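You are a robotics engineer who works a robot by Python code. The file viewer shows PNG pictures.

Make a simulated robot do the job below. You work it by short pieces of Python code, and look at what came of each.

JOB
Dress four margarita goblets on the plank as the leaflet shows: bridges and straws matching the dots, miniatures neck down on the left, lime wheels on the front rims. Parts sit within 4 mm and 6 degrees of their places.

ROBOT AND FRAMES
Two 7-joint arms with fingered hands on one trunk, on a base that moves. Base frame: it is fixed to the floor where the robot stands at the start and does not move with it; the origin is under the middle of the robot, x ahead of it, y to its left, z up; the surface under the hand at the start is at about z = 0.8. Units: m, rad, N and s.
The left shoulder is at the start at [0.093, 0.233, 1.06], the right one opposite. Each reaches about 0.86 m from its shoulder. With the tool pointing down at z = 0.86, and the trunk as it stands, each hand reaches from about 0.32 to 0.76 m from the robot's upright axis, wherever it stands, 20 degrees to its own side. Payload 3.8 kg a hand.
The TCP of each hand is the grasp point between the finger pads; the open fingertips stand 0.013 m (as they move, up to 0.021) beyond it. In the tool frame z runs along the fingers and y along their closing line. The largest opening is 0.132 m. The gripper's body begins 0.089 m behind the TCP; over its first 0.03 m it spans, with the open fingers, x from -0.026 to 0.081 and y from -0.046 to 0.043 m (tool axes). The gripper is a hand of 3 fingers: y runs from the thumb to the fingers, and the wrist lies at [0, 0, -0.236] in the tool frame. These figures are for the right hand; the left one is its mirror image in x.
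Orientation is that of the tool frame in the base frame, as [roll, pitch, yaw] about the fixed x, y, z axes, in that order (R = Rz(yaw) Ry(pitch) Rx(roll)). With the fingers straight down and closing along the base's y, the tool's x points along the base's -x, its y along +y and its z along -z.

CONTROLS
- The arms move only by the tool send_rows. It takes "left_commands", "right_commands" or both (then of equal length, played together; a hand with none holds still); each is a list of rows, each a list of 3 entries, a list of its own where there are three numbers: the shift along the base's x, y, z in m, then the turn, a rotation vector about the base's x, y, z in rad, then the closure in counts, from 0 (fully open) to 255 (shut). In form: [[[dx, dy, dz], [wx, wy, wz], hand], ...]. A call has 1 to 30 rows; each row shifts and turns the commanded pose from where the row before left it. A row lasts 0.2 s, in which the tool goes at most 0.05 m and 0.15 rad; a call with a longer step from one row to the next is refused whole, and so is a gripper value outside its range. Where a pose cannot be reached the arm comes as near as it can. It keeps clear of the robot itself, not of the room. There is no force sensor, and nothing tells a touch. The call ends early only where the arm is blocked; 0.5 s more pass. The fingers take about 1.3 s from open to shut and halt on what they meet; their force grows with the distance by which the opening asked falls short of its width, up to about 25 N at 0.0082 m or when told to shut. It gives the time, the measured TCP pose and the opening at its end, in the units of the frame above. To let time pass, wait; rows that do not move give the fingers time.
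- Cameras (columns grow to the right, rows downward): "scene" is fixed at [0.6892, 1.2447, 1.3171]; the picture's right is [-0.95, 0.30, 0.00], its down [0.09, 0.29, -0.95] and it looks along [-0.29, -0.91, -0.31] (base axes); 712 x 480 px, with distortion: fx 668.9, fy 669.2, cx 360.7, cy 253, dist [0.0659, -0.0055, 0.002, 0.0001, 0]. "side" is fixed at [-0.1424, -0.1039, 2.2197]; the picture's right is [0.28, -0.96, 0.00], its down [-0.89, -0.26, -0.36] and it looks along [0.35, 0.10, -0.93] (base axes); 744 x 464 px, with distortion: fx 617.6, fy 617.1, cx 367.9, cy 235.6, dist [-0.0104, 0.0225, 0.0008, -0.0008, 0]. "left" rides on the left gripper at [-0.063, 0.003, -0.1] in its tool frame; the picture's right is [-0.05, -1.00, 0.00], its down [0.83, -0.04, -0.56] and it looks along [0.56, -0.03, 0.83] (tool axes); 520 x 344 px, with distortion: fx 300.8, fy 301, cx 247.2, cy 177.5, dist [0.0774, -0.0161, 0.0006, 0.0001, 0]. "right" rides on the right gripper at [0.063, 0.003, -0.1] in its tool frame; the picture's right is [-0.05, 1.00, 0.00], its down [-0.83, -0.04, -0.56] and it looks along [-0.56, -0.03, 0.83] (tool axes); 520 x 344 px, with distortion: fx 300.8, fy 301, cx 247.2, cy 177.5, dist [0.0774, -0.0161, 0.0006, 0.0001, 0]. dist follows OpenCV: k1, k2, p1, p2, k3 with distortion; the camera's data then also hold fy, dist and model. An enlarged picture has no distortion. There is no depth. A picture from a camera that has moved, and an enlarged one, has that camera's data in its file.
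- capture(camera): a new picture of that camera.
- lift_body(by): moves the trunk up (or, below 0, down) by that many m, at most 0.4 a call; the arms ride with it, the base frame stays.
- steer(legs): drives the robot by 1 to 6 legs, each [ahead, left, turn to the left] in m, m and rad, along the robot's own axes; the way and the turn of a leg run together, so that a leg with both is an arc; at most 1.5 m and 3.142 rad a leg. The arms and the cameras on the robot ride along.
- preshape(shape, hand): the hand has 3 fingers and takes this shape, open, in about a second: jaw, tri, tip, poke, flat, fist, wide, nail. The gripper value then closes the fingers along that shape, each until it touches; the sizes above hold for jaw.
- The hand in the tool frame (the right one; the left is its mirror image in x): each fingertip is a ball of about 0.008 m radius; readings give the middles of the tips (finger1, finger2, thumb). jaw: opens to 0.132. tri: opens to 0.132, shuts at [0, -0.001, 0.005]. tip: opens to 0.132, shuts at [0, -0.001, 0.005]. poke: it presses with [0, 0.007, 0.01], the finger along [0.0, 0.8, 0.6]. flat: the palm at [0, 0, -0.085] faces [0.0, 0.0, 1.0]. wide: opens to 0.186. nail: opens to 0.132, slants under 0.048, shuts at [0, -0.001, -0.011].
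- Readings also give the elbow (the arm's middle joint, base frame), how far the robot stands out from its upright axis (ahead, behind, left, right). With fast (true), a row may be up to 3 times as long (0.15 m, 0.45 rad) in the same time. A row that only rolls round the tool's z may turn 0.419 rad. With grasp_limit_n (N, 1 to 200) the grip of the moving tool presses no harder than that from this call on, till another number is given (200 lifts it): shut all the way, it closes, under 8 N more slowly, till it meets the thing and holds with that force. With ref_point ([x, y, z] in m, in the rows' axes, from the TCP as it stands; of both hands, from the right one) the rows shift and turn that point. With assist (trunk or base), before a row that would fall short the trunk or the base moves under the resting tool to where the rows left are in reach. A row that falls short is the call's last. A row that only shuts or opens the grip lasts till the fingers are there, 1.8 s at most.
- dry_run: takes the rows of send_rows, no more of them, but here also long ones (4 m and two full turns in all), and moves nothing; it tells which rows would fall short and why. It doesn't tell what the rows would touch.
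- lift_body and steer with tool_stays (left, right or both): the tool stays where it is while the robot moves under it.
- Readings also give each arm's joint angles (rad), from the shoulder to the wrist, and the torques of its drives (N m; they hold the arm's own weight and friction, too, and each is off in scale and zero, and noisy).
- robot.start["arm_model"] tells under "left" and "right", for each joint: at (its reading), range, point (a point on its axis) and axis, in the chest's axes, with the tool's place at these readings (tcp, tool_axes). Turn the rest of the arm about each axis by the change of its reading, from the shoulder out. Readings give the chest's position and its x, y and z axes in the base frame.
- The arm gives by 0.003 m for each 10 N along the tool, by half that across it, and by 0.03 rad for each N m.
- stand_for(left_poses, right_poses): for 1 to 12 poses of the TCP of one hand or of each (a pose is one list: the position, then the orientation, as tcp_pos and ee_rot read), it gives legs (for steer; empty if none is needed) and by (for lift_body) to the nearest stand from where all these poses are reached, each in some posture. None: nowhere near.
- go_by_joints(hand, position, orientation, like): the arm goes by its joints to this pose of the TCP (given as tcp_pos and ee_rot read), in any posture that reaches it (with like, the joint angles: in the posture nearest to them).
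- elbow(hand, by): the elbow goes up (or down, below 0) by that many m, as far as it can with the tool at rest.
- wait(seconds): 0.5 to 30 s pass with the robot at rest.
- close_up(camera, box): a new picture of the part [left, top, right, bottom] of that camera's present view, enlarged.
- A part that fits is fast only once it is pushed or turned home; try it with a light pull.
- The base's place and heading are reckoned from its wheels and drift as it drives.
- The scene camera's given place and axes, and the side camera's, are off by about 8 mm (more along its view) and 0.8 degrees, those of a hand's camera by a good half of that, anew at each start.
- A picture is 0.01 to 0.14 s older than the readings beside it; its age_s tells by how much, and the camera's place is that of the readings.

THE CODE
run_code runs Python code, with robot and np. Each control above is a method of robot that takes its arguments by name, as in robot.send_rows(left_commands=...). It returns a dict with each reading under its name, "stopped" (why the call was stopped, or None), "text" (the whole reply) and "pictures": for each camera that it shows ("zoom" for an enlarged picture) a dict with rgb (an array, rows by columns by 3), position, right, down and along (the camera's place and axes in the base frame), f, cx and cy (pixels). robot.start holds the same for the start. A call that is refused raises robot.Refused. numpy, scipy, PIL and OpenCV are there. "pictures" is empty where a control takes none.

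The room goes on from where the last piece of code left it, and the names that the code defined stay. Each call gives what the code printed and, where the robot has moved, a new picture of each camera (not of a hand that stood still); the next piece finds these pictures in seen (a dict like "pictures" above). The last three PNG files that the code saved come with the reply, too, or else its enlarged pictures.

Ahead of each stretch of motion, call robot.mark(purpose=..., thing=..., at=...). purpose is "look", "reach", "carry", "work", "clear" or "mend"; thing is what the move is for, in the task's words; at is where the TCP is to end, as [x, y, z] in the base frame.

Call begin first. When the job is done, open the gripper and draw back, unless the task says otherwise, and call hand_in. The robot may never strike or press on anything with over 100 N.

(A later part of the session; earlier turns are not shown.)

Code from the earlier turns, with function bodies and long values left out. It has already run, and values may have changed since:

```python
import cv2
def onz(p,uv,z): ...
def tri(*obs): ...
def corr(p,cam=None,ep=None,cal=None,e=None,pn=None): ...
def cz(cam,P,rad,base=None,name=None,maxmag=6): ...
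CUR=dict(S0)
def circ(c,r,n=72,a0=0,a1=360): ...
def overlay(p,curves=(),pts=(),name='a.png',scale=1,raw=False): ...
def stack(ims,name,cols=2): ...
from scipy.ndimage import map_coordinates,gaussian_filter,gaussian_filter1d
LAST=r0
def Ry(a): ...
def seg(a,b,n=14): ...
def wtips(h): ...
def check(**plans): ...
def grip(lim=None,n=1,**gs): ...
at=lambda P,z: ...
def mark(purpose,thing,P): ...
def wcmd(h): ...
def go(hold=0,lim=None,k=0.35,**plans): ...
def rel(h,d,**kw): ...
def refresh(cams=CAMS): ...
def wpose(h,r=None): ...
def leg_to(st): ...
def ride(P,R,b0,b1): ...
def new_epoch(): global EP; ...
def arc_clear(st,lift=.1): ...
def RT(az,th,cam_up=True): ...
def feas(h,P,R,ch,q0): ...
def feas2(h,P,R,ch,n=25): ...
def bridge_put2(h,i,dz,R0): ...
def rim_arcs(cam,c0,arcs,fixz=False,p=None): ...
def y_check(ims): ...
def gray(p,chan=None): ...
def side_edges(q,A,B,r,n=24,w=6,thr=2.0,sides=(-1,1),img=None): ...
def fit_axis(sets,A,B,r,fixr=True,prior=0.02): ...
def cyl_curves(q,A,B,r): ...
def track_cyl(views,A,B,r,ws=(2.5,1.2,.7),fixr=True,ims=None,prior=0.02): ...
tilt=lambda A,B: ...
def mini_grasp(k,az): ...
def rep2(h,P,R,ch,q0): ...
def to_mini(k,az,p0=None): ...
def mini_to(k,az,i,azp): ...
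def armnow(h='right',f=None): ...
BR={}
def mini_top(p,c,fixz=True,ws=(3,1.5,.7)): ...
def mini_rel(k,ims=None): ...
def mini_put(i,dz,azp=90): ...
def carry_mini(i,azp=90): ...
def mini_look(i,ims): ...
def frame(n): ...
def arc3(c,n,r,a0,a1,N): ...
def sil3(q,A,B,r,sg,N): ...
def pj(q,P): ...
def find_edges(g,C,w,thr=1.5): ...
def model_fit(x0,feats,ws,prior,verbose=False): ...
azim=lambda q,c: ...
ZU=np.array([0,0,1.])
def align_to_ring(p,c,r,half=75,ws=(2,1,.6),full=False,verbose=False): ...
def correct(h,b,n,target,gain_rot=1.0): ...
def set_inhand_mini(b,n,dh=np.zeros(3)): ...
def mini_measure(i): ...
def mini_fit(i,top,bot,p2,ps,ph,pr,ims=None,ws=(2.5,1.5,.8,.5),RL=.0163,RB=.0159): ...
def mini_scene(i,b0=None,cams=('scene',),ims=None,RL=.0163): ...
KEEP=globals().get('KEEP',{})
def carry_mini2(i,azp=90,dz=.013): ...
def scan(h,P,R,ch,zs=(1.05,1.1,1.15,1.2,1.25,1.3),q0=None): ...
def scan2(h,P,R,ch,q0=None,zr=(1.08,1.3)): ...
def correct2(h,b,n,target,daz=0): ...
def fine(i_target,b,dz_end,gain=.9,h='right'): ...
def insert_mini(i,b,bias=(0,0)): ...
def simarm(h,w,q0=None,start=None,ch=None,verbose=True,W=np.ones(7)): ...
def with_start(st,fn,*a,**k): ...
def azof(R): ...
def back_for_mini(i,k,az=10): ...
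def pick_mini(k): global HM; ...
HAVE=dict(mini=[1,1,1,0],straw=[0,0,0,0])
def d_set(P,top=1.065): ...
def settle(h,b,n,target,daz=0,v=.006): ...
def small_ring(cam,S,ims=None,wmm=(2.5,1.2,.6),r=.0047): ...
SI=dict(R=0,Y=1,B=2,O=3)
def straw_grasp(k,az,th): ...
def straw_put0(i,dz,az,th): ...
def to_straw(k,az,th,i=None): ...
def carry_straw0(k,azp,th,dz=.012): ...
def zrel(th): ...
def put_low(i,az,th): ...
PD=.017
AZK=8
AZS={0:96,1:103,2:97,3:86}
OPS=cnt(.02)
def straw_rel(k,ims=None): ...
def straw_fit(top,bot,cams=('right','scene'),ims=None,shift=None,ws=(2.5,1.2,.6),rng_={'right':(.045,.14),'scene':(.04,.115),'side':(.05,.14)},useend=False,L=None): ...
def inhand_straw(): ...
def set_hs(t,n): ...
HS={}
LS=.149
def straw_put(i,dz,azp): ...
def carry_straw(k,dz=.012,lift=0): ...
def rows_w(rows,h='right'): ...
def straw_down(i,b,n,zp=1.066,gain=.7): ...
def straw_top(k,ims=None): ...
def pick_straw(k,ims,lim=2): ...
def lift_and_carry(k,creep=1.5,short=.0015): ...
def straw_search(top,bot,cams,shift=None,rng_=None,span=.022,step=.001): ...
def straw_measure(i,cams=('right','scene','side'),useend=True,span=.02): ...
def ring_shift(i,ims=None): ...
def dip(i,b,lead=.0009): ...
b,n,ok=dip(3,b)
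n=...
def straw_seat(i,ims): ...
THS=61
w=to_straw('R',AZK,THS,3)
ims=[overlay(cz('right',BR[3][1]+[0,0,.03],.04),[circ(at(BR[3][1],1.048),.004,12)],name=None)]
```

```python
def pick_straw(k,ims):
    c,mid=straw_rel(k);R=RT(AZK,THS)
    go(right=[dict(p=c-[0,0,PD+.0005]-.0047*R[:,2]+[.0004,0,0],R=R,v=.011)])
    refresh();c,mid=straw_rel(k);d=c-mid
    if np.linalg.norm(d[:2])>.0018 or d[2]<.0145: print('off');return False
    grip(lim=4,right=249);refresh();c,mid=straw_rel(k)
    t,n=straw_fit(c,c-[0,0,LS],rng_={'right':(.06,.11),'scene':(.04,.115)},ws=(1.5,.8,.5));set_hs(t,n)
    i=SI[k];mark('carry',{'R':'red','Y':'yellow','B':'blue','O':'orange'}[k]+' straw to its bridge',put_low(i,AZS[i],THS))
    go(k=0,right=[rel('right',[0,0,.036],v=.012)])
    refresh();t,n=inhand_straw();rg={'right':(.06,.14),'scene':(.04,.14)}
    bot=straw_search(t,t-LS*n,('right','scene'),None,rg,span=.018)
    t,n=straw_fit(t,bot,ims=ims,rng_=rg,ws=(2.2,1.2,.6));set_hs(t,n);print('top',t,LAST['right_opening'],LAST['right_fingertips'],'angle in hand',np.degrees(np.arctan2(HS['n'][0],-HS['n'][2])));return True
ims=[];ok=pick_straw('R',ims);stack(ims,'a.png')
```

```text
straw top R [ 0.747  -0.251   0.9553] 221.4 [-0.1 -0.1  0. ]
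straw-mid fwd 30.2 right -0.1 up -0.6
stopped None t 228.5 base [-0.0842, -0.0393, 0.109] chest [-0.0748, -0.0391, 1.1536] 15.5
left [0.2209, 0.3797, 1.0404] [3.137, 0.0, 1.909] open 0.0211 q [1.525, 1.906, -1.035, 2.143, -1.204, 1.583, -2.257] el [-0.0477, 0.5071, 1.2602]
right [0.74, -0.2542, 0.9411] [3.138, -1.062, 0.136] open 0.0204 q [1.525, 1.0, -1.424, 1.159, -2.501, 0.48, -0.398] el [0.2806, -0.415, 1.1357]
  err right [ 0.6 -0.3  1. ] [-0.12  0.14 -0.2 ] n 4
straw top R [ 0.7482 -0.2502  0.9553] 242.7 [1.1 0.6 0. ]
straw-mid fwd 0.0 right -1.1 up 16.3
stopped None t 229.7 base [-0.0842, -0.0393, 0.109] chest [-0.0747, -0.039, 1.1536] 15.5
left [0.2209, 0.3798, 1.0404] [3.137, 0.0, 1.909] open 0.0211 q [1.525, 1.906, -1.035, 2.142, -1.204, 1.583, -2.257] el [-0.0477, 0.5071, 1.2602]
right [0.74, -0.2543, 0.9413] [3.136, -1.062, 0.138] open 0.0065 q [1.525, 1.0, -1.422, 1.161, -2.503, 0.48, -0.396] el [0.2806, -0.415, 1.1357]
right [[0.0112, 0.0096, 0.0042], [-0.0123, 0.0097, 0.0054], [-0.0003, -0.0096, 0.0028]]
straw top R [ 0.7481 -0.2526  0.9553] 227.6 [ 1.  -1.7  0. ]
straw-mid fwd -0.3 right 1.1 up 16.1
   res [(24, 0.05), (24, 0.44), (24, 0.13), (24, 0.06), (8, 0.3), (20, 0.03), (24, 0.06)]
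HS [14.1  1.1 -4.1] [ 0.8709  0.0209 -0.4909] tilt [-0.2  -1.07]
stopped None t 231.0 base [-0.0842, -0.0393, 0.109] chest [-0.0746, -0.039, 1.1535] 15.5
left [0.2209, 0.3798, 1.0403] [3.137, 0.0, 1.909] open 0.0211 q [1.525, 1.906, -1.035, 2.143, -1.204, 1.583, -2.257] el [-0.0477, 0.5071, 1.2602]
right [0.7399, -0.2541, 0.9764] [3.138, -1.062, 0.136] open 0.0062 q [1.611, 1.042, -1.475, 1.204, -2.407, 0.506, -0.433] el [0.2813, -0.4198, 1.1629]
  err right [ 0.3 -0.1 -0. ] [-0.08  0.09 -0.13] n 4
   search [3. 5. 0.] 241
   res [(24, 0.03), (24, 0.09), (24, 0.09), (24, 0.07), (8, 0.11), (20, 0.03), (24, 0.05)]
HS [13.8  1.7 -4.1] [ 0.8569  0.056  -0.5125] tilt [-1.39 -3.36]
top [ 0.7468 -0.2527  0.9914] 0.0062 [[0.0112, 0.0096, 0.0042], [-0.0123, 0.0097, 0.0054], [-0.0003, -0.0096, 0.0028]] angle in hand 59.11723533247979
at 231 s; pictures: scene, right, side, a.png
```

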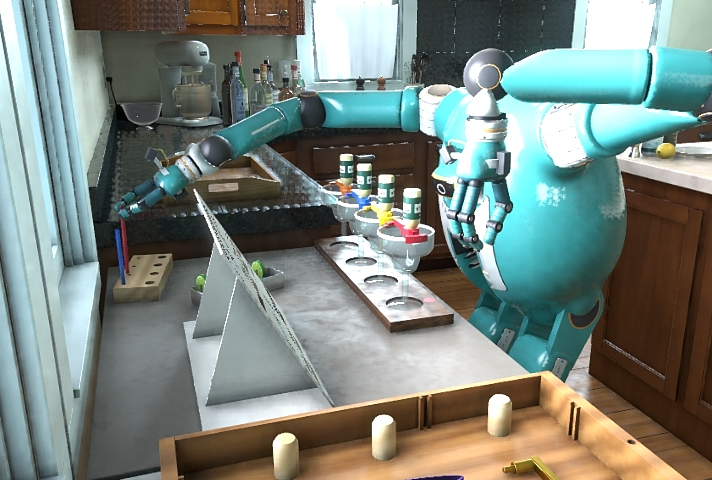

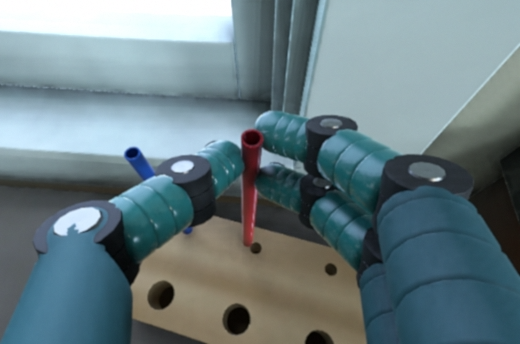

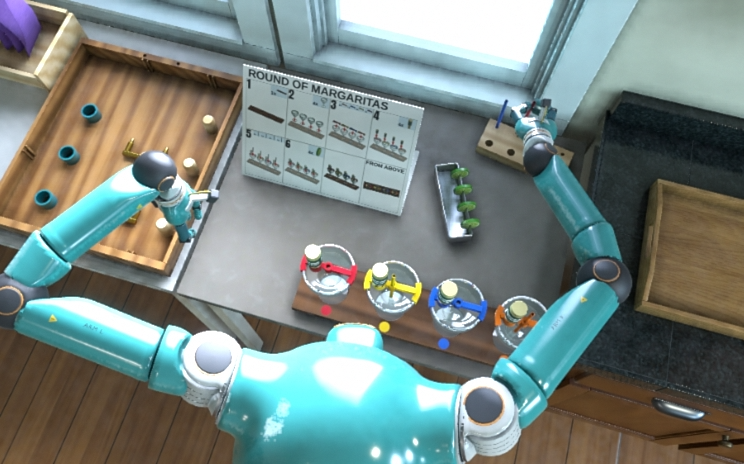

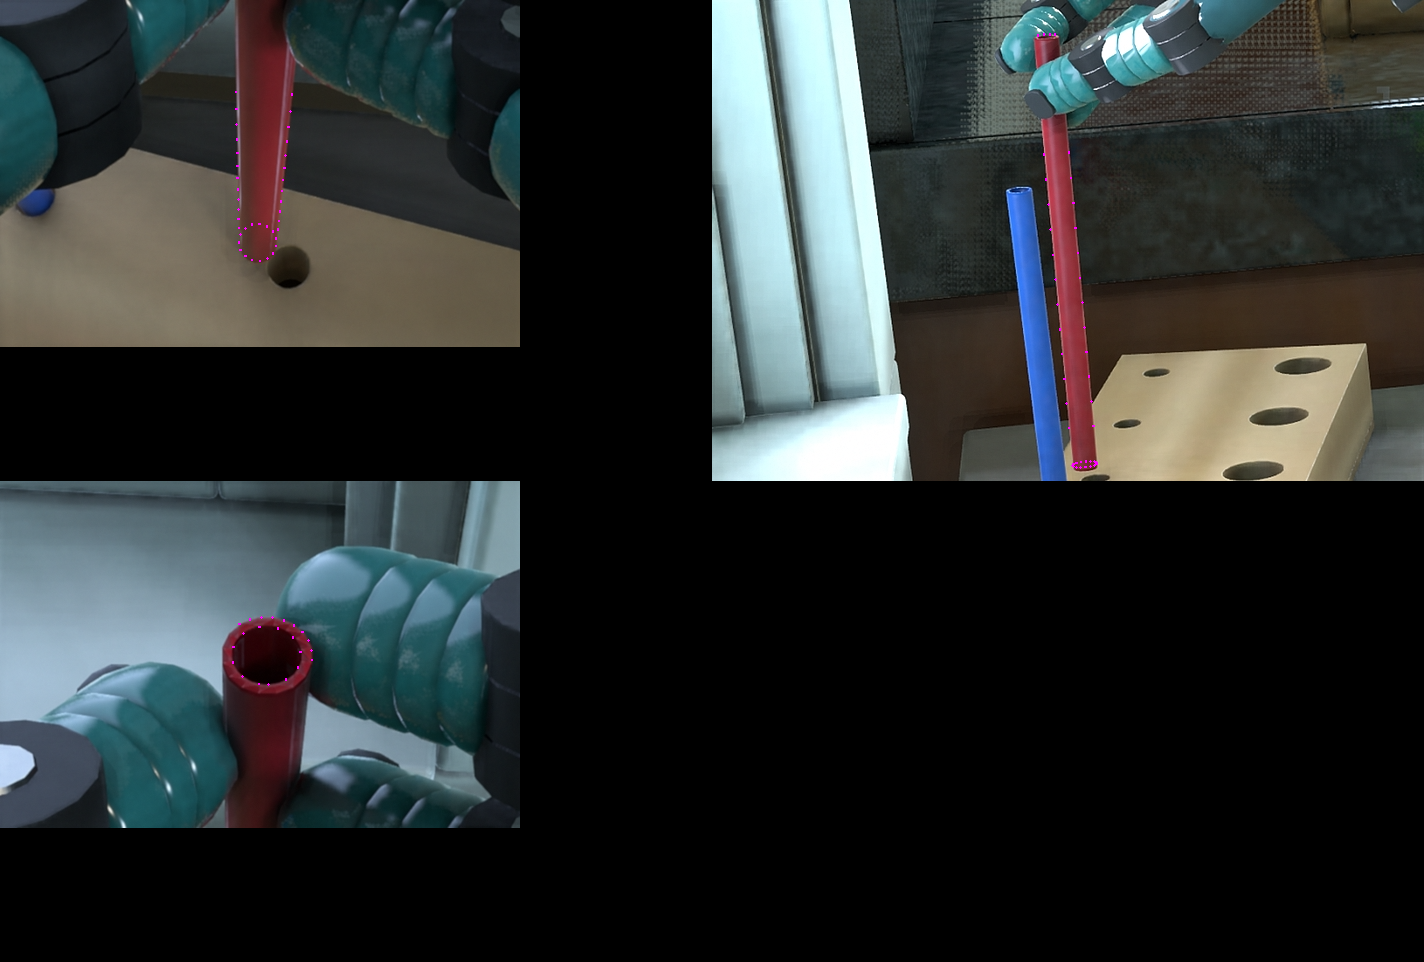

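```python
def carry_to_ring(k,creep=4.3,short=.0025):
    i=SI[k];HS['n']=Ry(creep)@HS['n'];HS['top']=HS['top']+np.array([-.0003,0,-.0012])
    w=carry_straw(k,dz=.013);u=np.array([np.cos(np.radians(AZS[i])),np.sin(np.radians(AZS[i])),0])
    for x in w[-2:]: x['p']=x['p']-short*u
    simarm('right',w+[dict(p=w[-1]['p']-[0,0,.07])])
    if not check(right=w+[dict(p=w[-1]['p']-[0,0,.07])]): return None,None
    go(right=w);print(armnow());return straw_measure(i)
b,n=carry_to_ring('R')
```

```text
rows 25 maxerr 0.0000 max q4 2.37 min margins [0.92 1.18 1.1  0.14 0.42 1.26 1.59] clear set 0.071 leaf 0.241
  elbow z [1.17 1.19 1.22 1.23 1.25 1.27 1.28 1.29 1.29 1.28 1.28 1.26 1.25] end q [ 1.91  1.07 -1.38  2.37 -1.71  0.48 -1.25] el [ 0.279 -0.404  1.246]
25 rows: every row is in reach
stopped None t 235.6 base [-0.0842, -0.0393, 0.109] chest [-0.0775, -0.0376, 1.1538] 15.2
left [0.2209, 0.3796, 1.0405] [3.137, 0.0, 1.909] open 0.0211 q [1.522, 1.902, -1.04, 2.142, -1.208, 1.581, -2.257] el [-0.0486, 0.5086, 1.2632]
right [0.2249, 0.0822, 1.1391] [3.043, -0.951, 1.755] open 0.0029 q [2.004, 1.105, -1.241, 2.304, -1.367, 0.585, -1.415] el [0.2652, -0.4099, 1.2779]
  err right [ 1.3 -0.1  0.9] [-0.2  -0.1  -0.04] n 21
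0.131
   res [(24, 0.01), (16, 0.04), (16, 0.03)]
ring seen off by [ 1.3 -0.5  0. ] r out 8.97
   search [  2. -14.   0.] 204
   res [(16, 0.28), (17, 0.38), (23, 0.51), (2, 0.2), (5, 0.35), (18, 0.39), (22, 0.38), (19, 0.18), (19, 0.17)]
   sides only: foot-ring [  0.09 -17.42  14.73]
   res [(17, 0.17), (18, 0.34), (0, None), (23, 0.36), (1, 0.06), (6, 0.17), (17, 0.22), (23, 0.28), (20, 0.17), (20, 0.13)]
foot-ring mm [  0.   -17.91  14.59]
HS [13.4  4.1 -5.7] [ 0.867   0.0842 -0.4911] tilt [0.96 5.96]
angle in hand 60.5
at 236 s; pictures: scene, right, side, a.png
```

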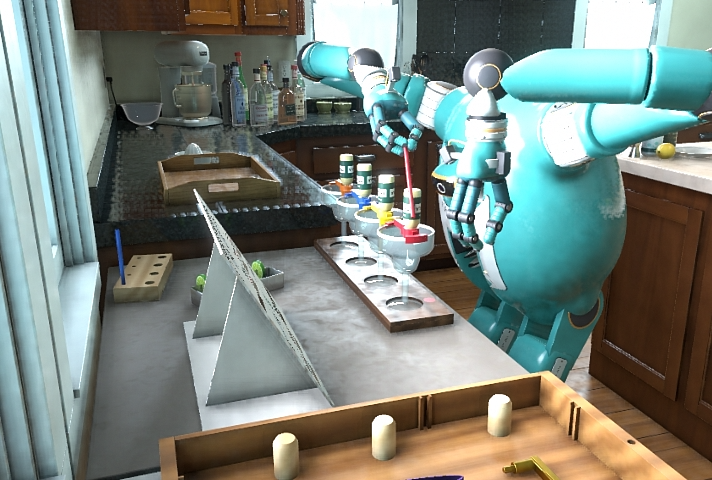

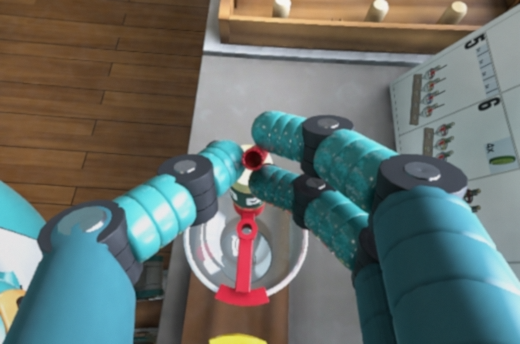

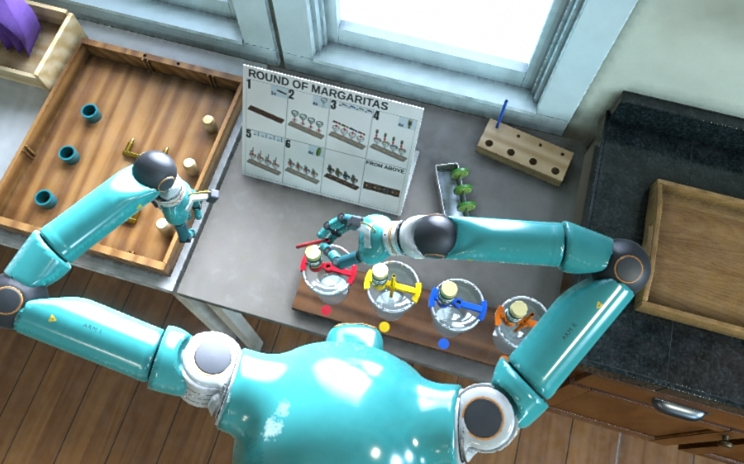

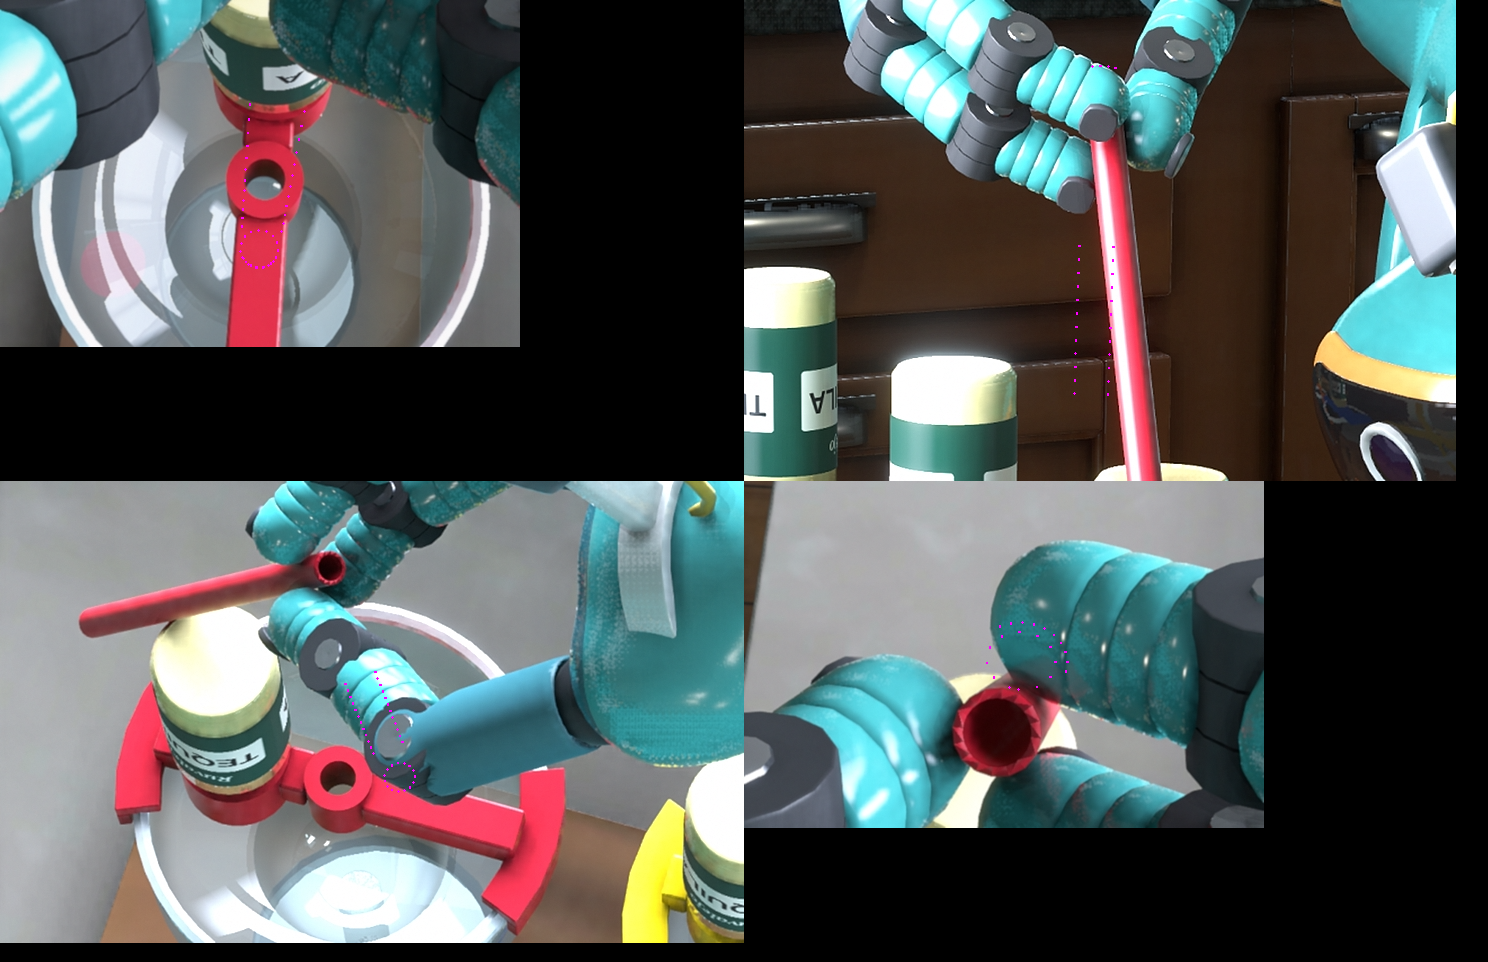

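```python
refresh();print(LAST['right_fingertips'],LAST['right_opening'])
Z={};c0=np.array([.235,.12,1.08])
Z['side']=cz('side',c0,.06);Z['scene']=cz('scene',c0,.085);Z['right']=cz('right',wpose('right')[0],.03)
tp=wtips('right');print(tp)
stack([overlay(Z[k],[],name=None) for k in Z],'a.png')
print([Z[k]['rgb'].shape for k in Z])
```

```text
[[0.0127, 0.0097, 0.0048], [-0.012, 0.0069, 0.0044], [-0.0005, -0.0102, 0.0035]] 0.0029
[[0.2354 0.0948 1.1467]
 [0.2354 0.0801 1.1267]
 [0.2172 0.0841 1.1356]]
[(462, 744, 3), (481, 712, 3), (347, 520, 3)]
at 236 s; pictures: a.png
```

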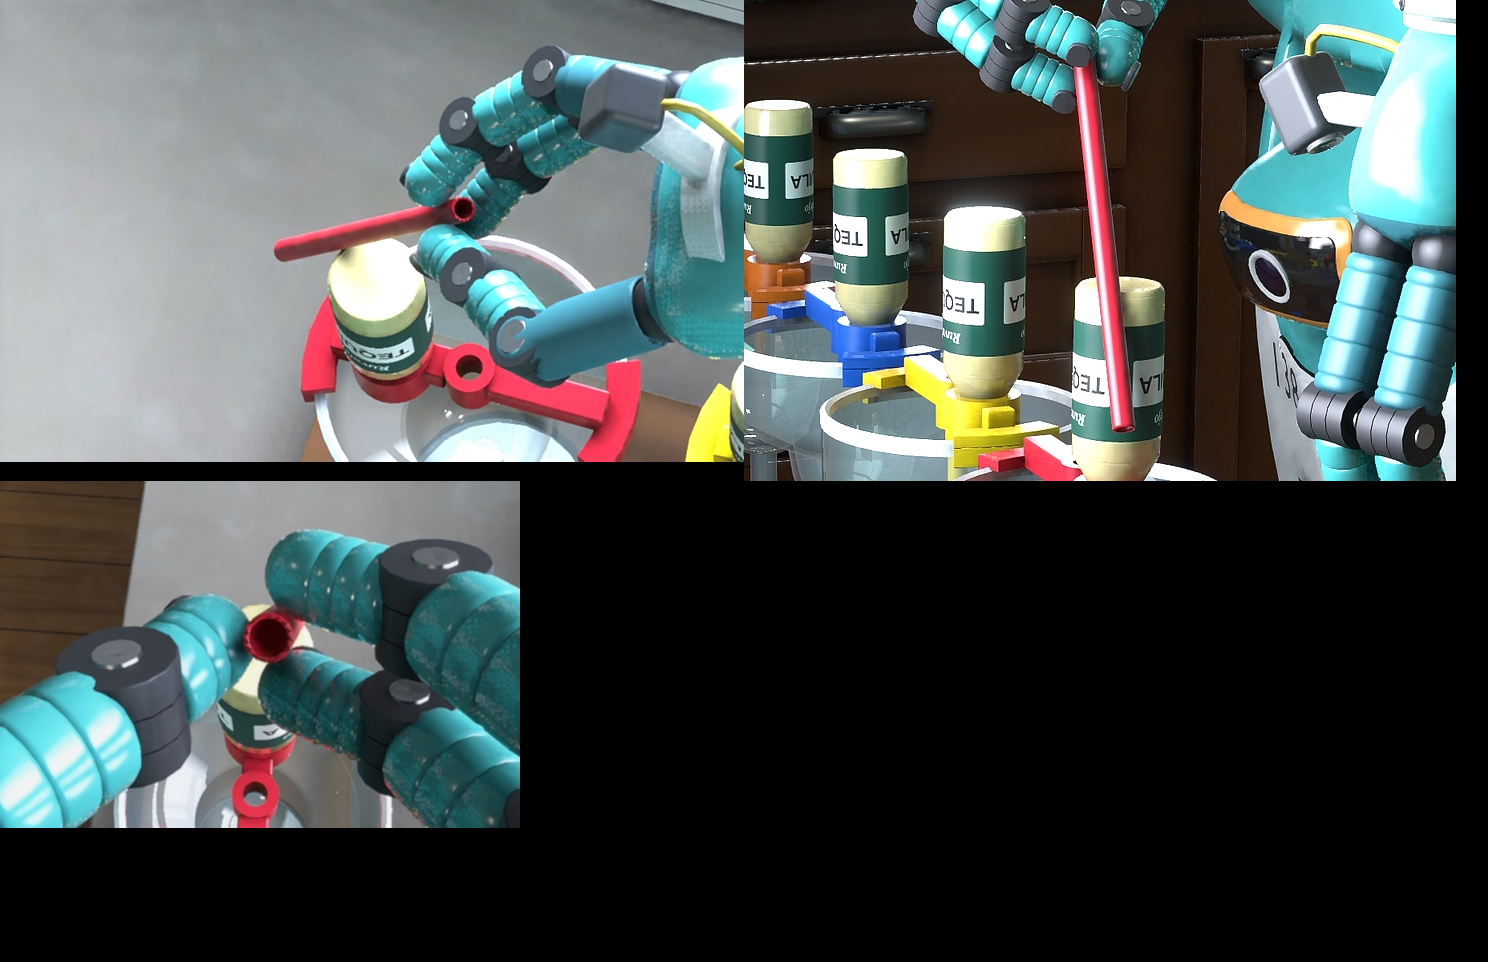

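```python
qs,qd,qh=corr(Z['scene']),corr(Z['side']),corr(Z['right'])
top,e1=tri((qd,(463,209)),(qh,(269,636-481)));foot,e2=tri((qd,(283,251)),(qs,(1124-744,429)))
print(top,e1,foot,e2,np.linalg.norm(top-foot))
n=(top-foot)/np.linalg.norm(top-foot)
F=[];gs,gd,gh=gray(Z['scene']),gray(Z['side']),gray(Z['right'])
def axx(x):
    m=x[:3]-x[3:];return x[:3],m/np.linalg.norm(m)
for sg in(1,-1):
    F.append((qs,gs,lambda x,q,sg=sg:sil3(q,axx(x)[0]-.04*axx(x)[1],axx(x)[0]-.14*axx(x)[1],.004,sg,24),1))
    F.append((qd,gd,lambda x,q,sg=sg:sil3(q,axx(x)[0]-.05*axx(x)[1],axx(x)[0]-.14*axx(x)[1],.004,sg,24),1))
F.append((qh,gh,lambda x,q:arc3(axx(x)[0],axx(x)[1],.003,0,360,24),1));F.append((qd,gd,lambda x,q:arc3(axx(x)[0],axx(x)[1],.003,0,360,16),1))
F.append((qs,gs,lambda x,q:arc3(axx(x)[0]-LS*axx(x)[1],axx(x)[1],.004,0,360,16),.7))
x=model_fit(np.r_[top,foot],F,(1.5,.8,.5),np.full(6,.004),True);t,n=axx(x);b=t-LS*n
print('top',t,'foot',b,'n',n,'tilt',np.degrees(np.arccos(n[2])));set_hs(t,n)
pp,Rm=wpose('right');tips=np.array(LAST['right_fingertips'])
for nm,p in zip(('f1','f2','thumb'),tips):
    d=p-HS['top'];s=-d@HS['n'];v=d+s*HS['n'];print(nm,'from top %.1f'%(s*1000),'dist %.1f'%(np.linalg.norm(v)*1000),'dir',(v/np.linalg.norm(v)).round(2))
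P=seg(t,b,300);B=BR[0][0];r=np.linalg.norm(P[:,:2]-B[:2],axis=1);d=np.hypot(np.maximum(0,r-.0135),np.maximum(0,P[:,2]-1.0615))-.0025-.004;print('gap to miniature',d.min(),P[d.argmin()])
ims=[];mini_scene(0,ims=ims);print(small_ring('side',BR[0][1]),BR[0][1])
for q in(qs,qd,qh): ims.append(overlay(q,[fn(x,qq)[::2] for qq,g,fn,w in F if qq is q],name=None,raw=True))
stack(ims,'a.png')
```

```text
[0.2286 0.0818 1.1469] [0.0004, 0.0004] [0.2398 0.1584 1.0214] [0.0001, 0.0001] 0.1474084080973197
   res [(24, 0.28), (24, 0.01), (24, 0.11), (24, 0.01), (24, 0.3), (16, 0.11), (16, 0.05)]
top [0.228  0.0814 1.1486] foot [0.2398 0.1586 1.0217] n [-0.0789 -0.518   0.8517] tilt 31.601407997574942
HS [ 7.4  1.  -6.8] [ 0.4062 -0.0856 -0.9098] tilt [ -4.52 -29.68]
f1 from top 9.1 dist 12.4 dir [0.72 0.64 0.26]
f2 from top 18.6 dist 13.8 dir [-0.86  0.31 -0.41]
thumb from top 11.6 dist 12.6 dir [-0.25 -0.97 -0.02]
gap to miniature -0.0019153393189238663 [0.2359 0.133  1.0637]
   res [(24, 0.03), (24, 0.01), (20, 0.05), (19, 0.07)]
neck end - ring [  0.16   0.04 -24.86] tilt [-0.04  1.74]
(array([0.2267, 0.089 , 0.9903]), 0.045400318125929005) [0.2267 0.089  0.9903]
at 236 s; pictures: a.png
```

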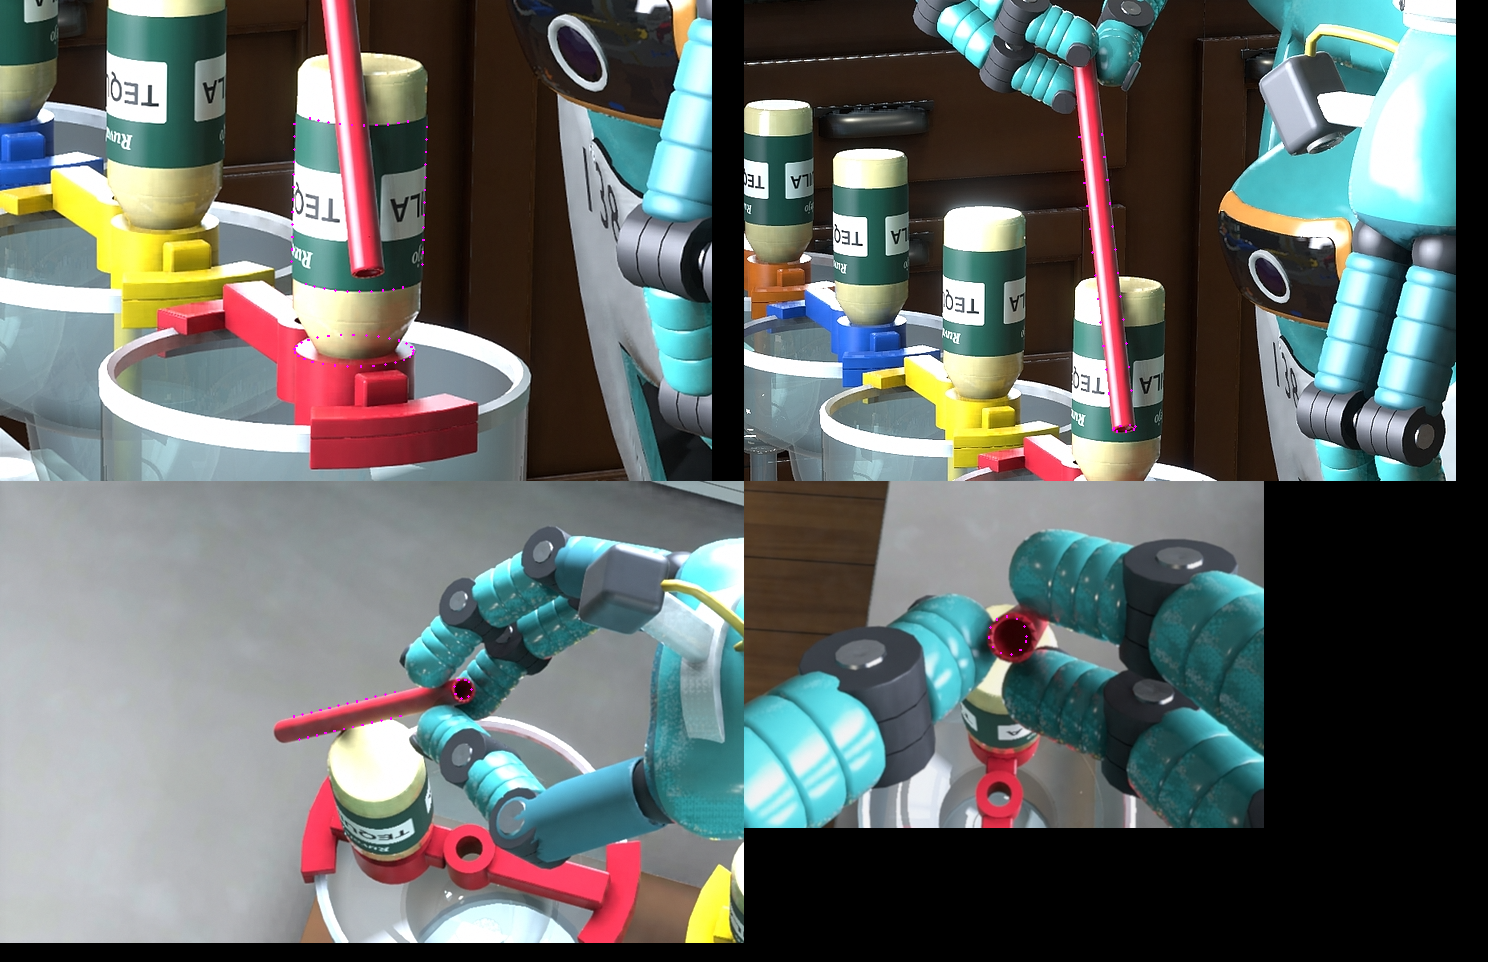

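```python
def straw_free(t,n,ims=None,span=.03,rs=(.04,.14),rd=(.05,.14),footseen=True,ws=(2.2,1.2,.6)):
    "pose from both fixed cameras, the top from the hand camera"
    b=t-LS*n;rg={'scene':rs,'side':rd}
    if span:
        # search over directions round n
        u=np.cross(n,[1,0,0]);u/=np.linalg.norm(u);v=np.cross(n,u);d=np.arange(-span,span+1e-6,.0012);G=np.array([x*u+y*v for x in d for y in d]);Nn=t-(b+G);Nn/=np.linalg.norm(Nn,axis=1)[:,None];sc=np.zeros(len(G))
        for c in('scene','side'):
            a_,b_=rg[c];p=cz(c,t-n*.085,.08);q=corr(p);g=gray(p);s=np.linspace(a_,b_,14);C=t-s[None,:,None]*Nn[:,None,:]
            uv=pj(q,C.reshape(-1,3));I=np.stack([map_coordinates(g[...,j],[uv[:,1],uv[:,0]],order=1,mode='nearest') for j in range(3)],-1).reshape(len(G),len(s),3)
            sd=np.cross(Nn,t-q['position']);sd/=np.linalg.norm(sd,axis=1)[:,None]
            for o,wt in((-.0025,1),(.0025,1),(0,1),(-.006,-.5),(.006,-.5)):
                uv=pj(q,(C+o*sd[:,None,:]).reshape(-1,3));I=np.stack([map_coordinates(g[...,j],[uv[:,1],uv[:,0]],order=1,mode='nearest') for j in range(3)],-1).reshape(len(G),len(s),3)
                sc+=wt*np.clip(SCOL(I),0,60).mean(1)
        j=sc.argmax();n=Nn[j];b=t-LS*n;print('   search',(G[j]*1000).round(0),round(sc[j]))
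    ps,pd,ph=cz('scene',t-n*.075,.085,maxmag=8),cz('side',t-n*.075,.055,maxmag=8),cz('right',t,.02);qs,qd,qh=corr(ps),corr(pd),corr(ph);gs,gd,gh=gray(ps),gray(pd),gray(ph);F=[]
    for sg in(1,-1):
        F.append((qs,gs,lambda x,q,sg=sg:sil3(q,axx(x)[0]-rs[0]*axx(x)[1],axx(x)[0]-rs[1]*axx(x)[1],.004,sg,24),1))
        F.append((qd,gd,lambda x,q,sg=sg:sil3(q,axx(x)[0]-rd[0]*axx(x)[1],axx(x)[0]-rd[1]*axx(x)[1],.004,sg,24),1))
    F.append((qh,gh,lambda x,q:arc3(axx(x)[0],axx(x)[1],.003,0,360,24),.4))
    def endarc(x,q):
        t_,n_=axx(x);c=t_-LS*n_;v=c-q['position'];v/=np.linalg.norm(v);e1=-n_-(-n_@v)*v;e1=e1-(e1@n_)*n_;e1/=np.linalg.norm(e1);e2=np.cross(n_,e1);a=np.radians(np.linspace(-55,55,12))
        return c+.004*(np.cos(a)[:,None]*e1+np.sin(a)[:,None]*e2)
    F.append((qd,gd,endarc,1))
    if footseen: F.append((qs,gs,endarc,1))
    x=model_fit(np.r_[t,b],F,ws,np.array([.0015]*3+[.01]*3),True);t,n=axx(x);b=t-LS*n
    if ims is not None:
        for q in(qs,qd,qh): ims.append(overlay(q,[fn(x,qq)[::2] for qq,g,fn,w in F if qq is q],name=None,raw=True))
    print('top',t,'foot',b,'tilt',round(np.degrees(np.arccos(n[2])),1),np.degrees(n[:2]).round(1));return t,n
SCOL=lambda I:I[...,0]-np.maximum(I[...,1],I[...,2])
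def gap_mini(i,t,b):
    P=seg(t,b,200);B=BR[i][0];r=np.linalg.norm(P[:,:2]-B[:2],axis=1);return (np.hypot(np.maximum(0,r-.0135),np.maximum(0,P[:,2]-1.0615))-.0065).min()
t,n=straw_free(t,n,span=0);set_hs(t,n);print(gap_mini(0,t,t-LS*n))
mark('mend','red straw off the miniature',wcmd('right')[0]+[.014,.006,.012])
go(k=0,right=[rel('right',[.014,.006,.012],v=.007)]);print(LAST['right_fingertips'])
refresh();t,n=inhand_straw();ims=[];t,n=straw_free(t,n,ims,span=.045);set_hs(t,n);print(gap_mini(0,t,t-LS*n));stack(ims,'a.png')
```

```text
res [(24, 0.17), (24, 0.04), (24, 0.09), (24, 0.03), (18, 0.11), (12, 0.08), (12, 0.06)]
top [0.2276 0.0805 1.1504] foot [0.2396 0.1576 1.0234] tilt 31.6 [ -4.6 -29.6]
HS [ 8.4  0.6 -8.5] [ 0.4069 -0.0866 -0.9094] tilt [ -4.58 -29.65]
-0.0018509956770227645
stopped None t 236.7 base [-0.0842, -0.0393, 0.109] chest [-0.0766, -0.0384, 1.1536] 15.6
left [0.2208, 0.3796, 1.0405] [3.137, 0.0, 1.909] open 0.0211 q [1.529, 1.909, -1.033, 2.143, -1.203, 1.585, -2.257] el [-0.0489, 0.5078, 1.2643]
right [0.2394, 0.0871, 1.1508] [3.043, -0.951, 1.755] open 0.0016 q [2.032, 1.098, -1.236, 2.241, -1.276, 0.607, -1.499] el [0.2624, -0.4036, 1.2813]
  err right [ 1.3 -1.1  0.3] [-0.13 -0.06 -0.03] n 3
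[[0.0127, 0.0097, 0.0048], [-0.0125, 0.0089, 0.0052], [0.0001, -0.011, 0.0046]]
   search [-44.   0.  -4.] 100
   res [(5, 0.17), (13, 0.12), (9, 0.26), (24, 0.21), (7, 0.07), (0, None), (3, 0.17)]
top [0.2429 0.0853 1.1633] foot [0.2126 0.1599 1.038 ] tilt 32.7 [ 11.7 -28.7]
HS [ 8.9  1.4 -9.3] [ 0.3774  0.197  -0.9049] tilt [ 11.65 -28.69]
0.006617147798225322
at 237 s; pictures: scene, right, side, a.png
```

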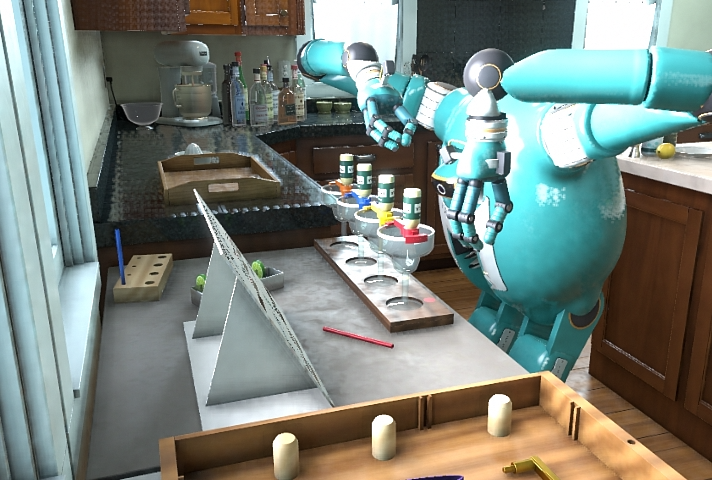

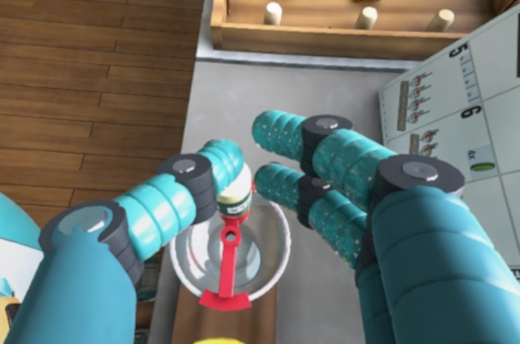

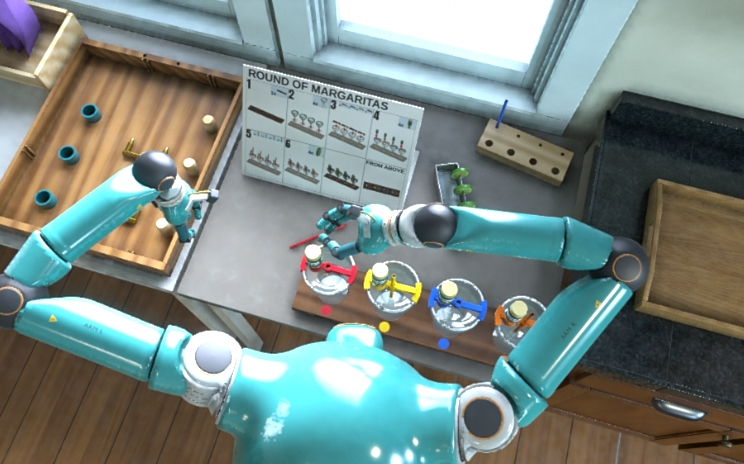

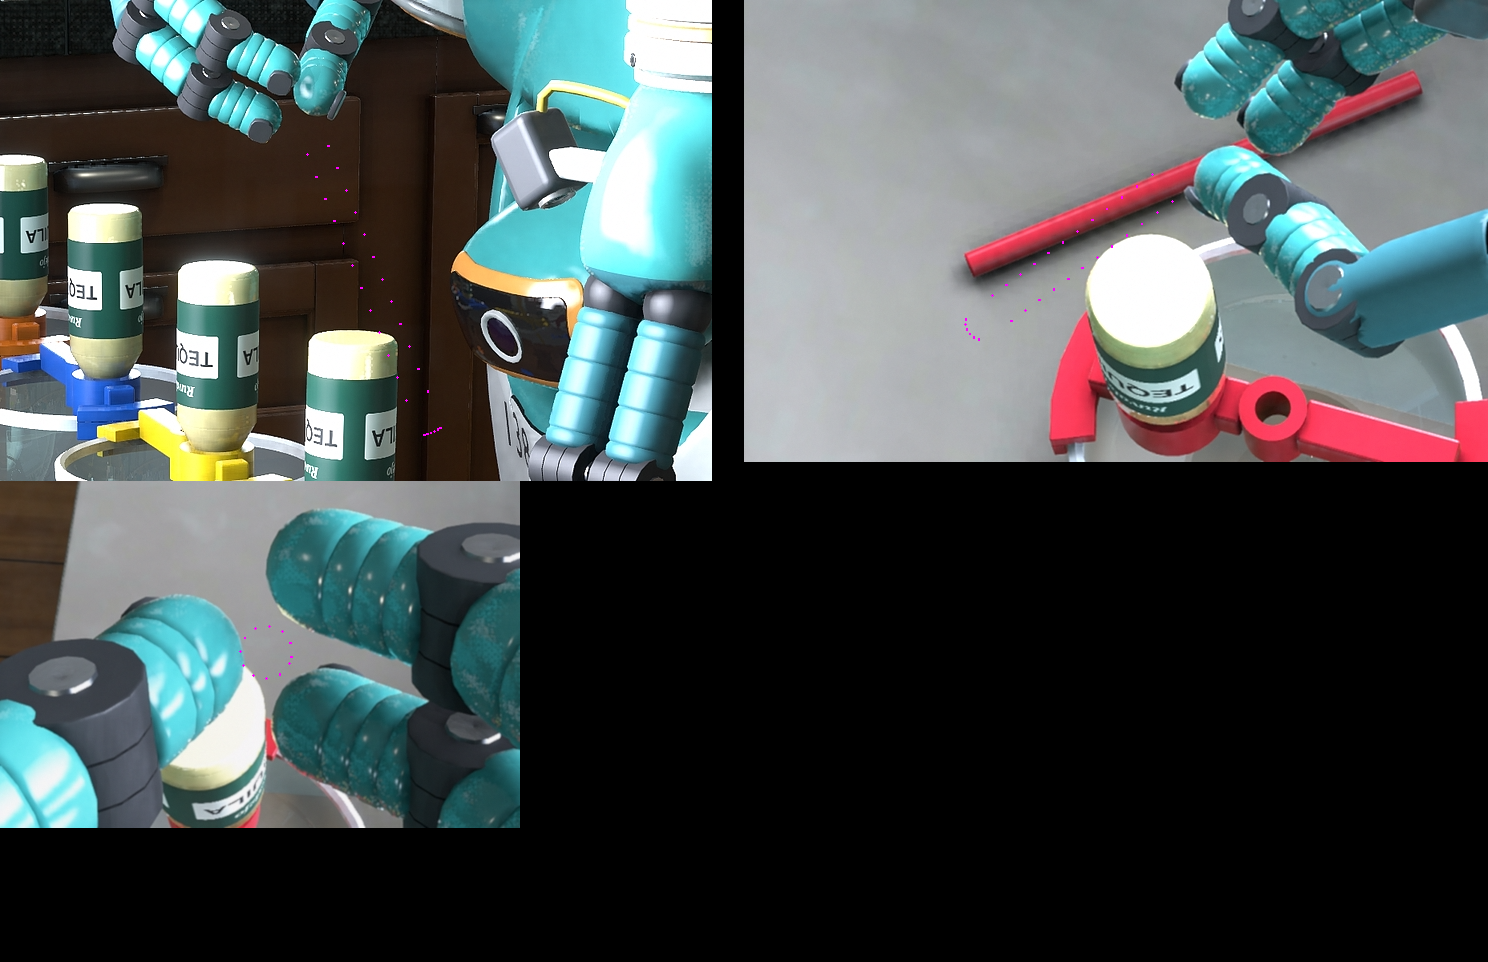

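```python
import time
def lying_fit(A,B,ims=None,cams=('side','scene'),z=.808):
    Q=[]
    for c in cams:
        p=cz(c,(A+B)/2,.075 if c=='side' else .095);Q.append((corr(p),gray(p)))
    def ends(x):
        u=np.array([np.cos(x[2]/.075),np.sin(x[2]/.075),0]);c=np.r_[x[:2],z];return c-u*LS/2,c+u*LS/2,u
    F=[]
    for q,g in Q:
        for sg in(1,-1): F.append((q,g,lambda x,q,sg=sg:sil3(q,ends(x)[0]+.005*ends(x)[2],ends(x)[1]-.005*ends(x)[2],.004,sg,30),1))
    q,g=Q[0]
    for e in(0,1): F.append((q,g,lambda x,q,e=e:seg(ends(x)[e]-.002*np.cross(ends(x)[2],ZU)+[0,0,.002],ends(x)[e]+.002*np.cross(ends(x)[2],ZU)+[0,0,.002],8),1))
    x=model_fit(np.r_[((A+B)/2)[:2],np.arctan2(*(B-A)[[1,0]])*.075],F,(5,3,1.5,.7),np.full(3,.02),True);A,B,u=ends(x)
    if ims is not None:
        for q,g in Q: ims.append(overlay(q,[fn(x,qq)[::2] for qq,g_,fn,w in F if qq is q],name=None,raw=True))
    return A,B
for it in range(2):
    refresh();q=corr(CUR['scene']);A=onz(q,(393,345.5),.808);B=onz(q,(323,329),.808);A=np.ravel(A);B=np.ravel(B);print(A,B,np.linalg.norm(A-B))
    time.sleep(1)
ims=[];A,B=lying_fit(A,B,ims);print(A,B,np.degrees(np.arctan2(*(B-A)[[1,0]])))
mini_scene(0,ims=ims);print(small_ring('side',BR[0][1],ims),BR[0][1]);stack(ims,'a.png')
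```

```text
[0.3034 0.2277 0.808 ] [0.4033 0.1176 0.808 ] 0.1486625711959152
[0.3034 0.2277 0.808 ] [0.4033 0.1176 0.808 ] 0.1486625711959152
   res [(12, 0.19), (12, 0.48), (19, 0.45), (20, 0.3), (0, None), (8, 0.15)]
[0.3052 0.2299 0.808 ] [0.4005 0.1154 0.808 ] -50.262850258717016
   res [(24, 0.01), (24, 0.01), (20, 0.06), (20, 0.06)]
neck end - ring [  0.13  -0.08 -25.09] tilt [-0.29  1.22]
(array([0.2267, 0.089 , 0.9903]), 0.042952252960883536) [0.2267 0.089  0.9903]
at 239 s; pictures: a.png
```

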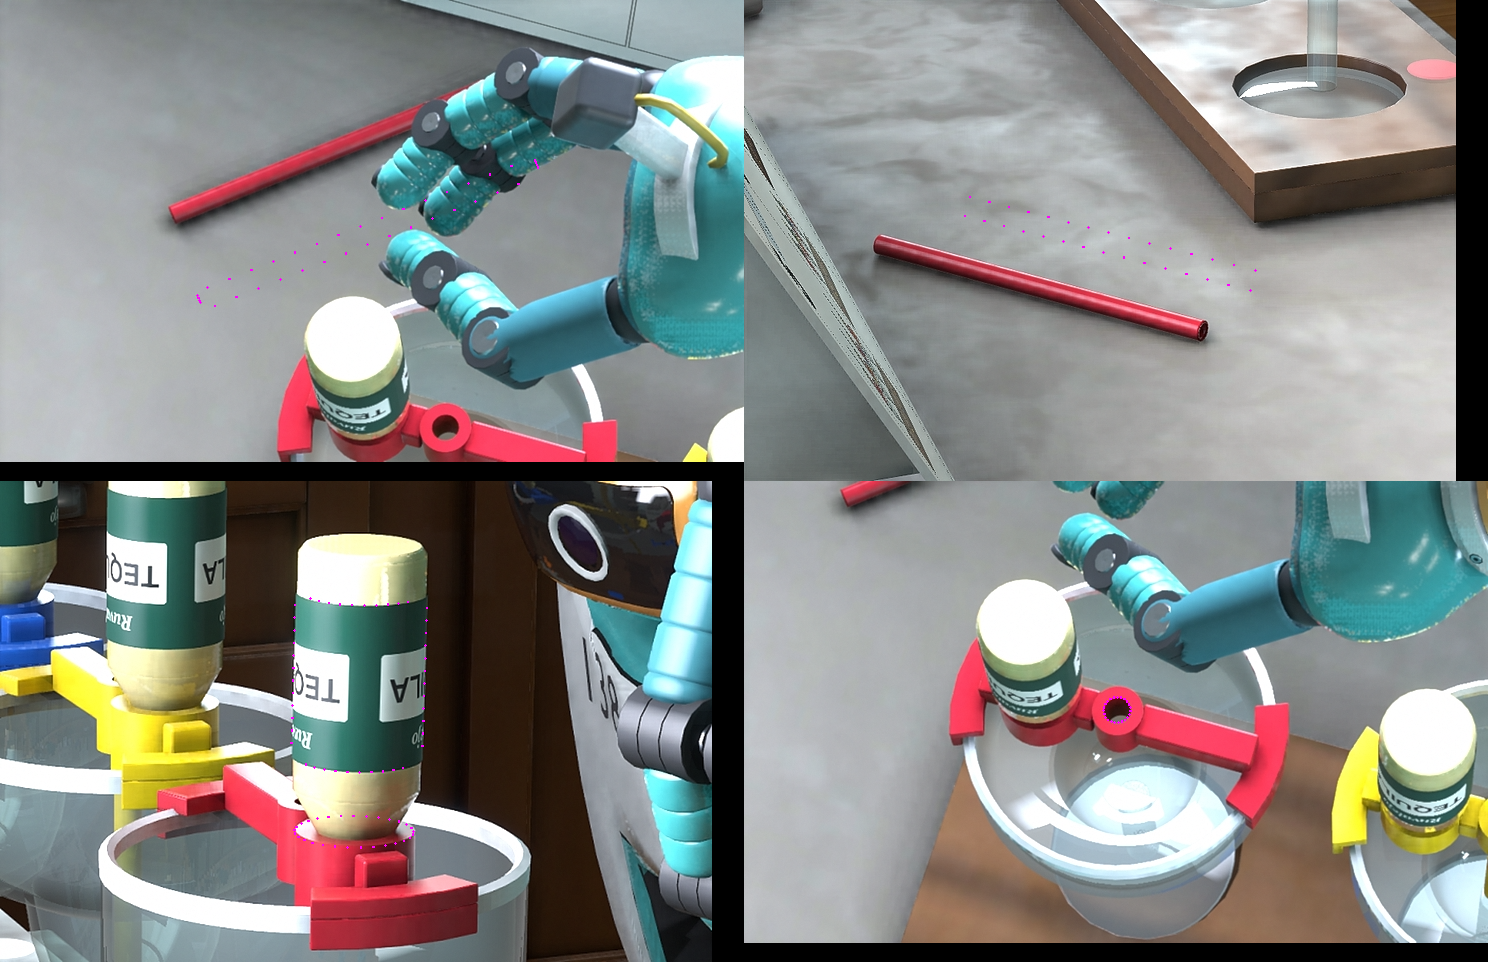

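```python
def lying_now(ims=None):
    refresh();p=cz('scene',np.array([.38,.19,.808]),.11);q=corr(p);I=p['rgb'].astype(float);m=(SCOL(I)>55)&(I[...,1]<110)
    nl,lab,st,_=cv2.connectedComponentsWithStats(m.astype(np.uint8));j=1+np.argmax(st[1:,4]);v,u=np.nonzero(lab==j)
    P=np.array(onz(q,np.c_[u,v],.808)).reshape(-1,3);c=P.mean(0);d=np.linalg.svd(P-c,full_matrices=False)[2][0];d*=np.sign(d[0]);s=(P-c)@d;c=c+d*(s.max()+s.min())/2
    return lying_fit(c-d*LS/2,c+d*LS/2,ims)
for it in range(2):
    ims=[];A,B=lying_now(ims);print(A,B,np.degrees(np.arctan2(*(B-A)[[1,0]])),CUR['scene'].get('age_s'));time.sleep(1.5)
stack(ims,'a.png')
```

```text
res [(25, 0.49), (30, 0.03), (29, 0.54), (30, 0.05), (8, 0.22), (5, 0.39)]
[0.3457 0.2574 0.808 ] [0.4417 0.1435 0.808 ] -49.892142072918645 0.019
   res [(28, 0.48), (30, 0.04), (30, 0.55), (30, 0.05), (7, 0.13), (4, 0.37)]
[0.3453 0.258  0.808 ] [0.4412 0.144  0.808 ] -49.903361579368585 0.019
at 239 s; pictures: a.png
```

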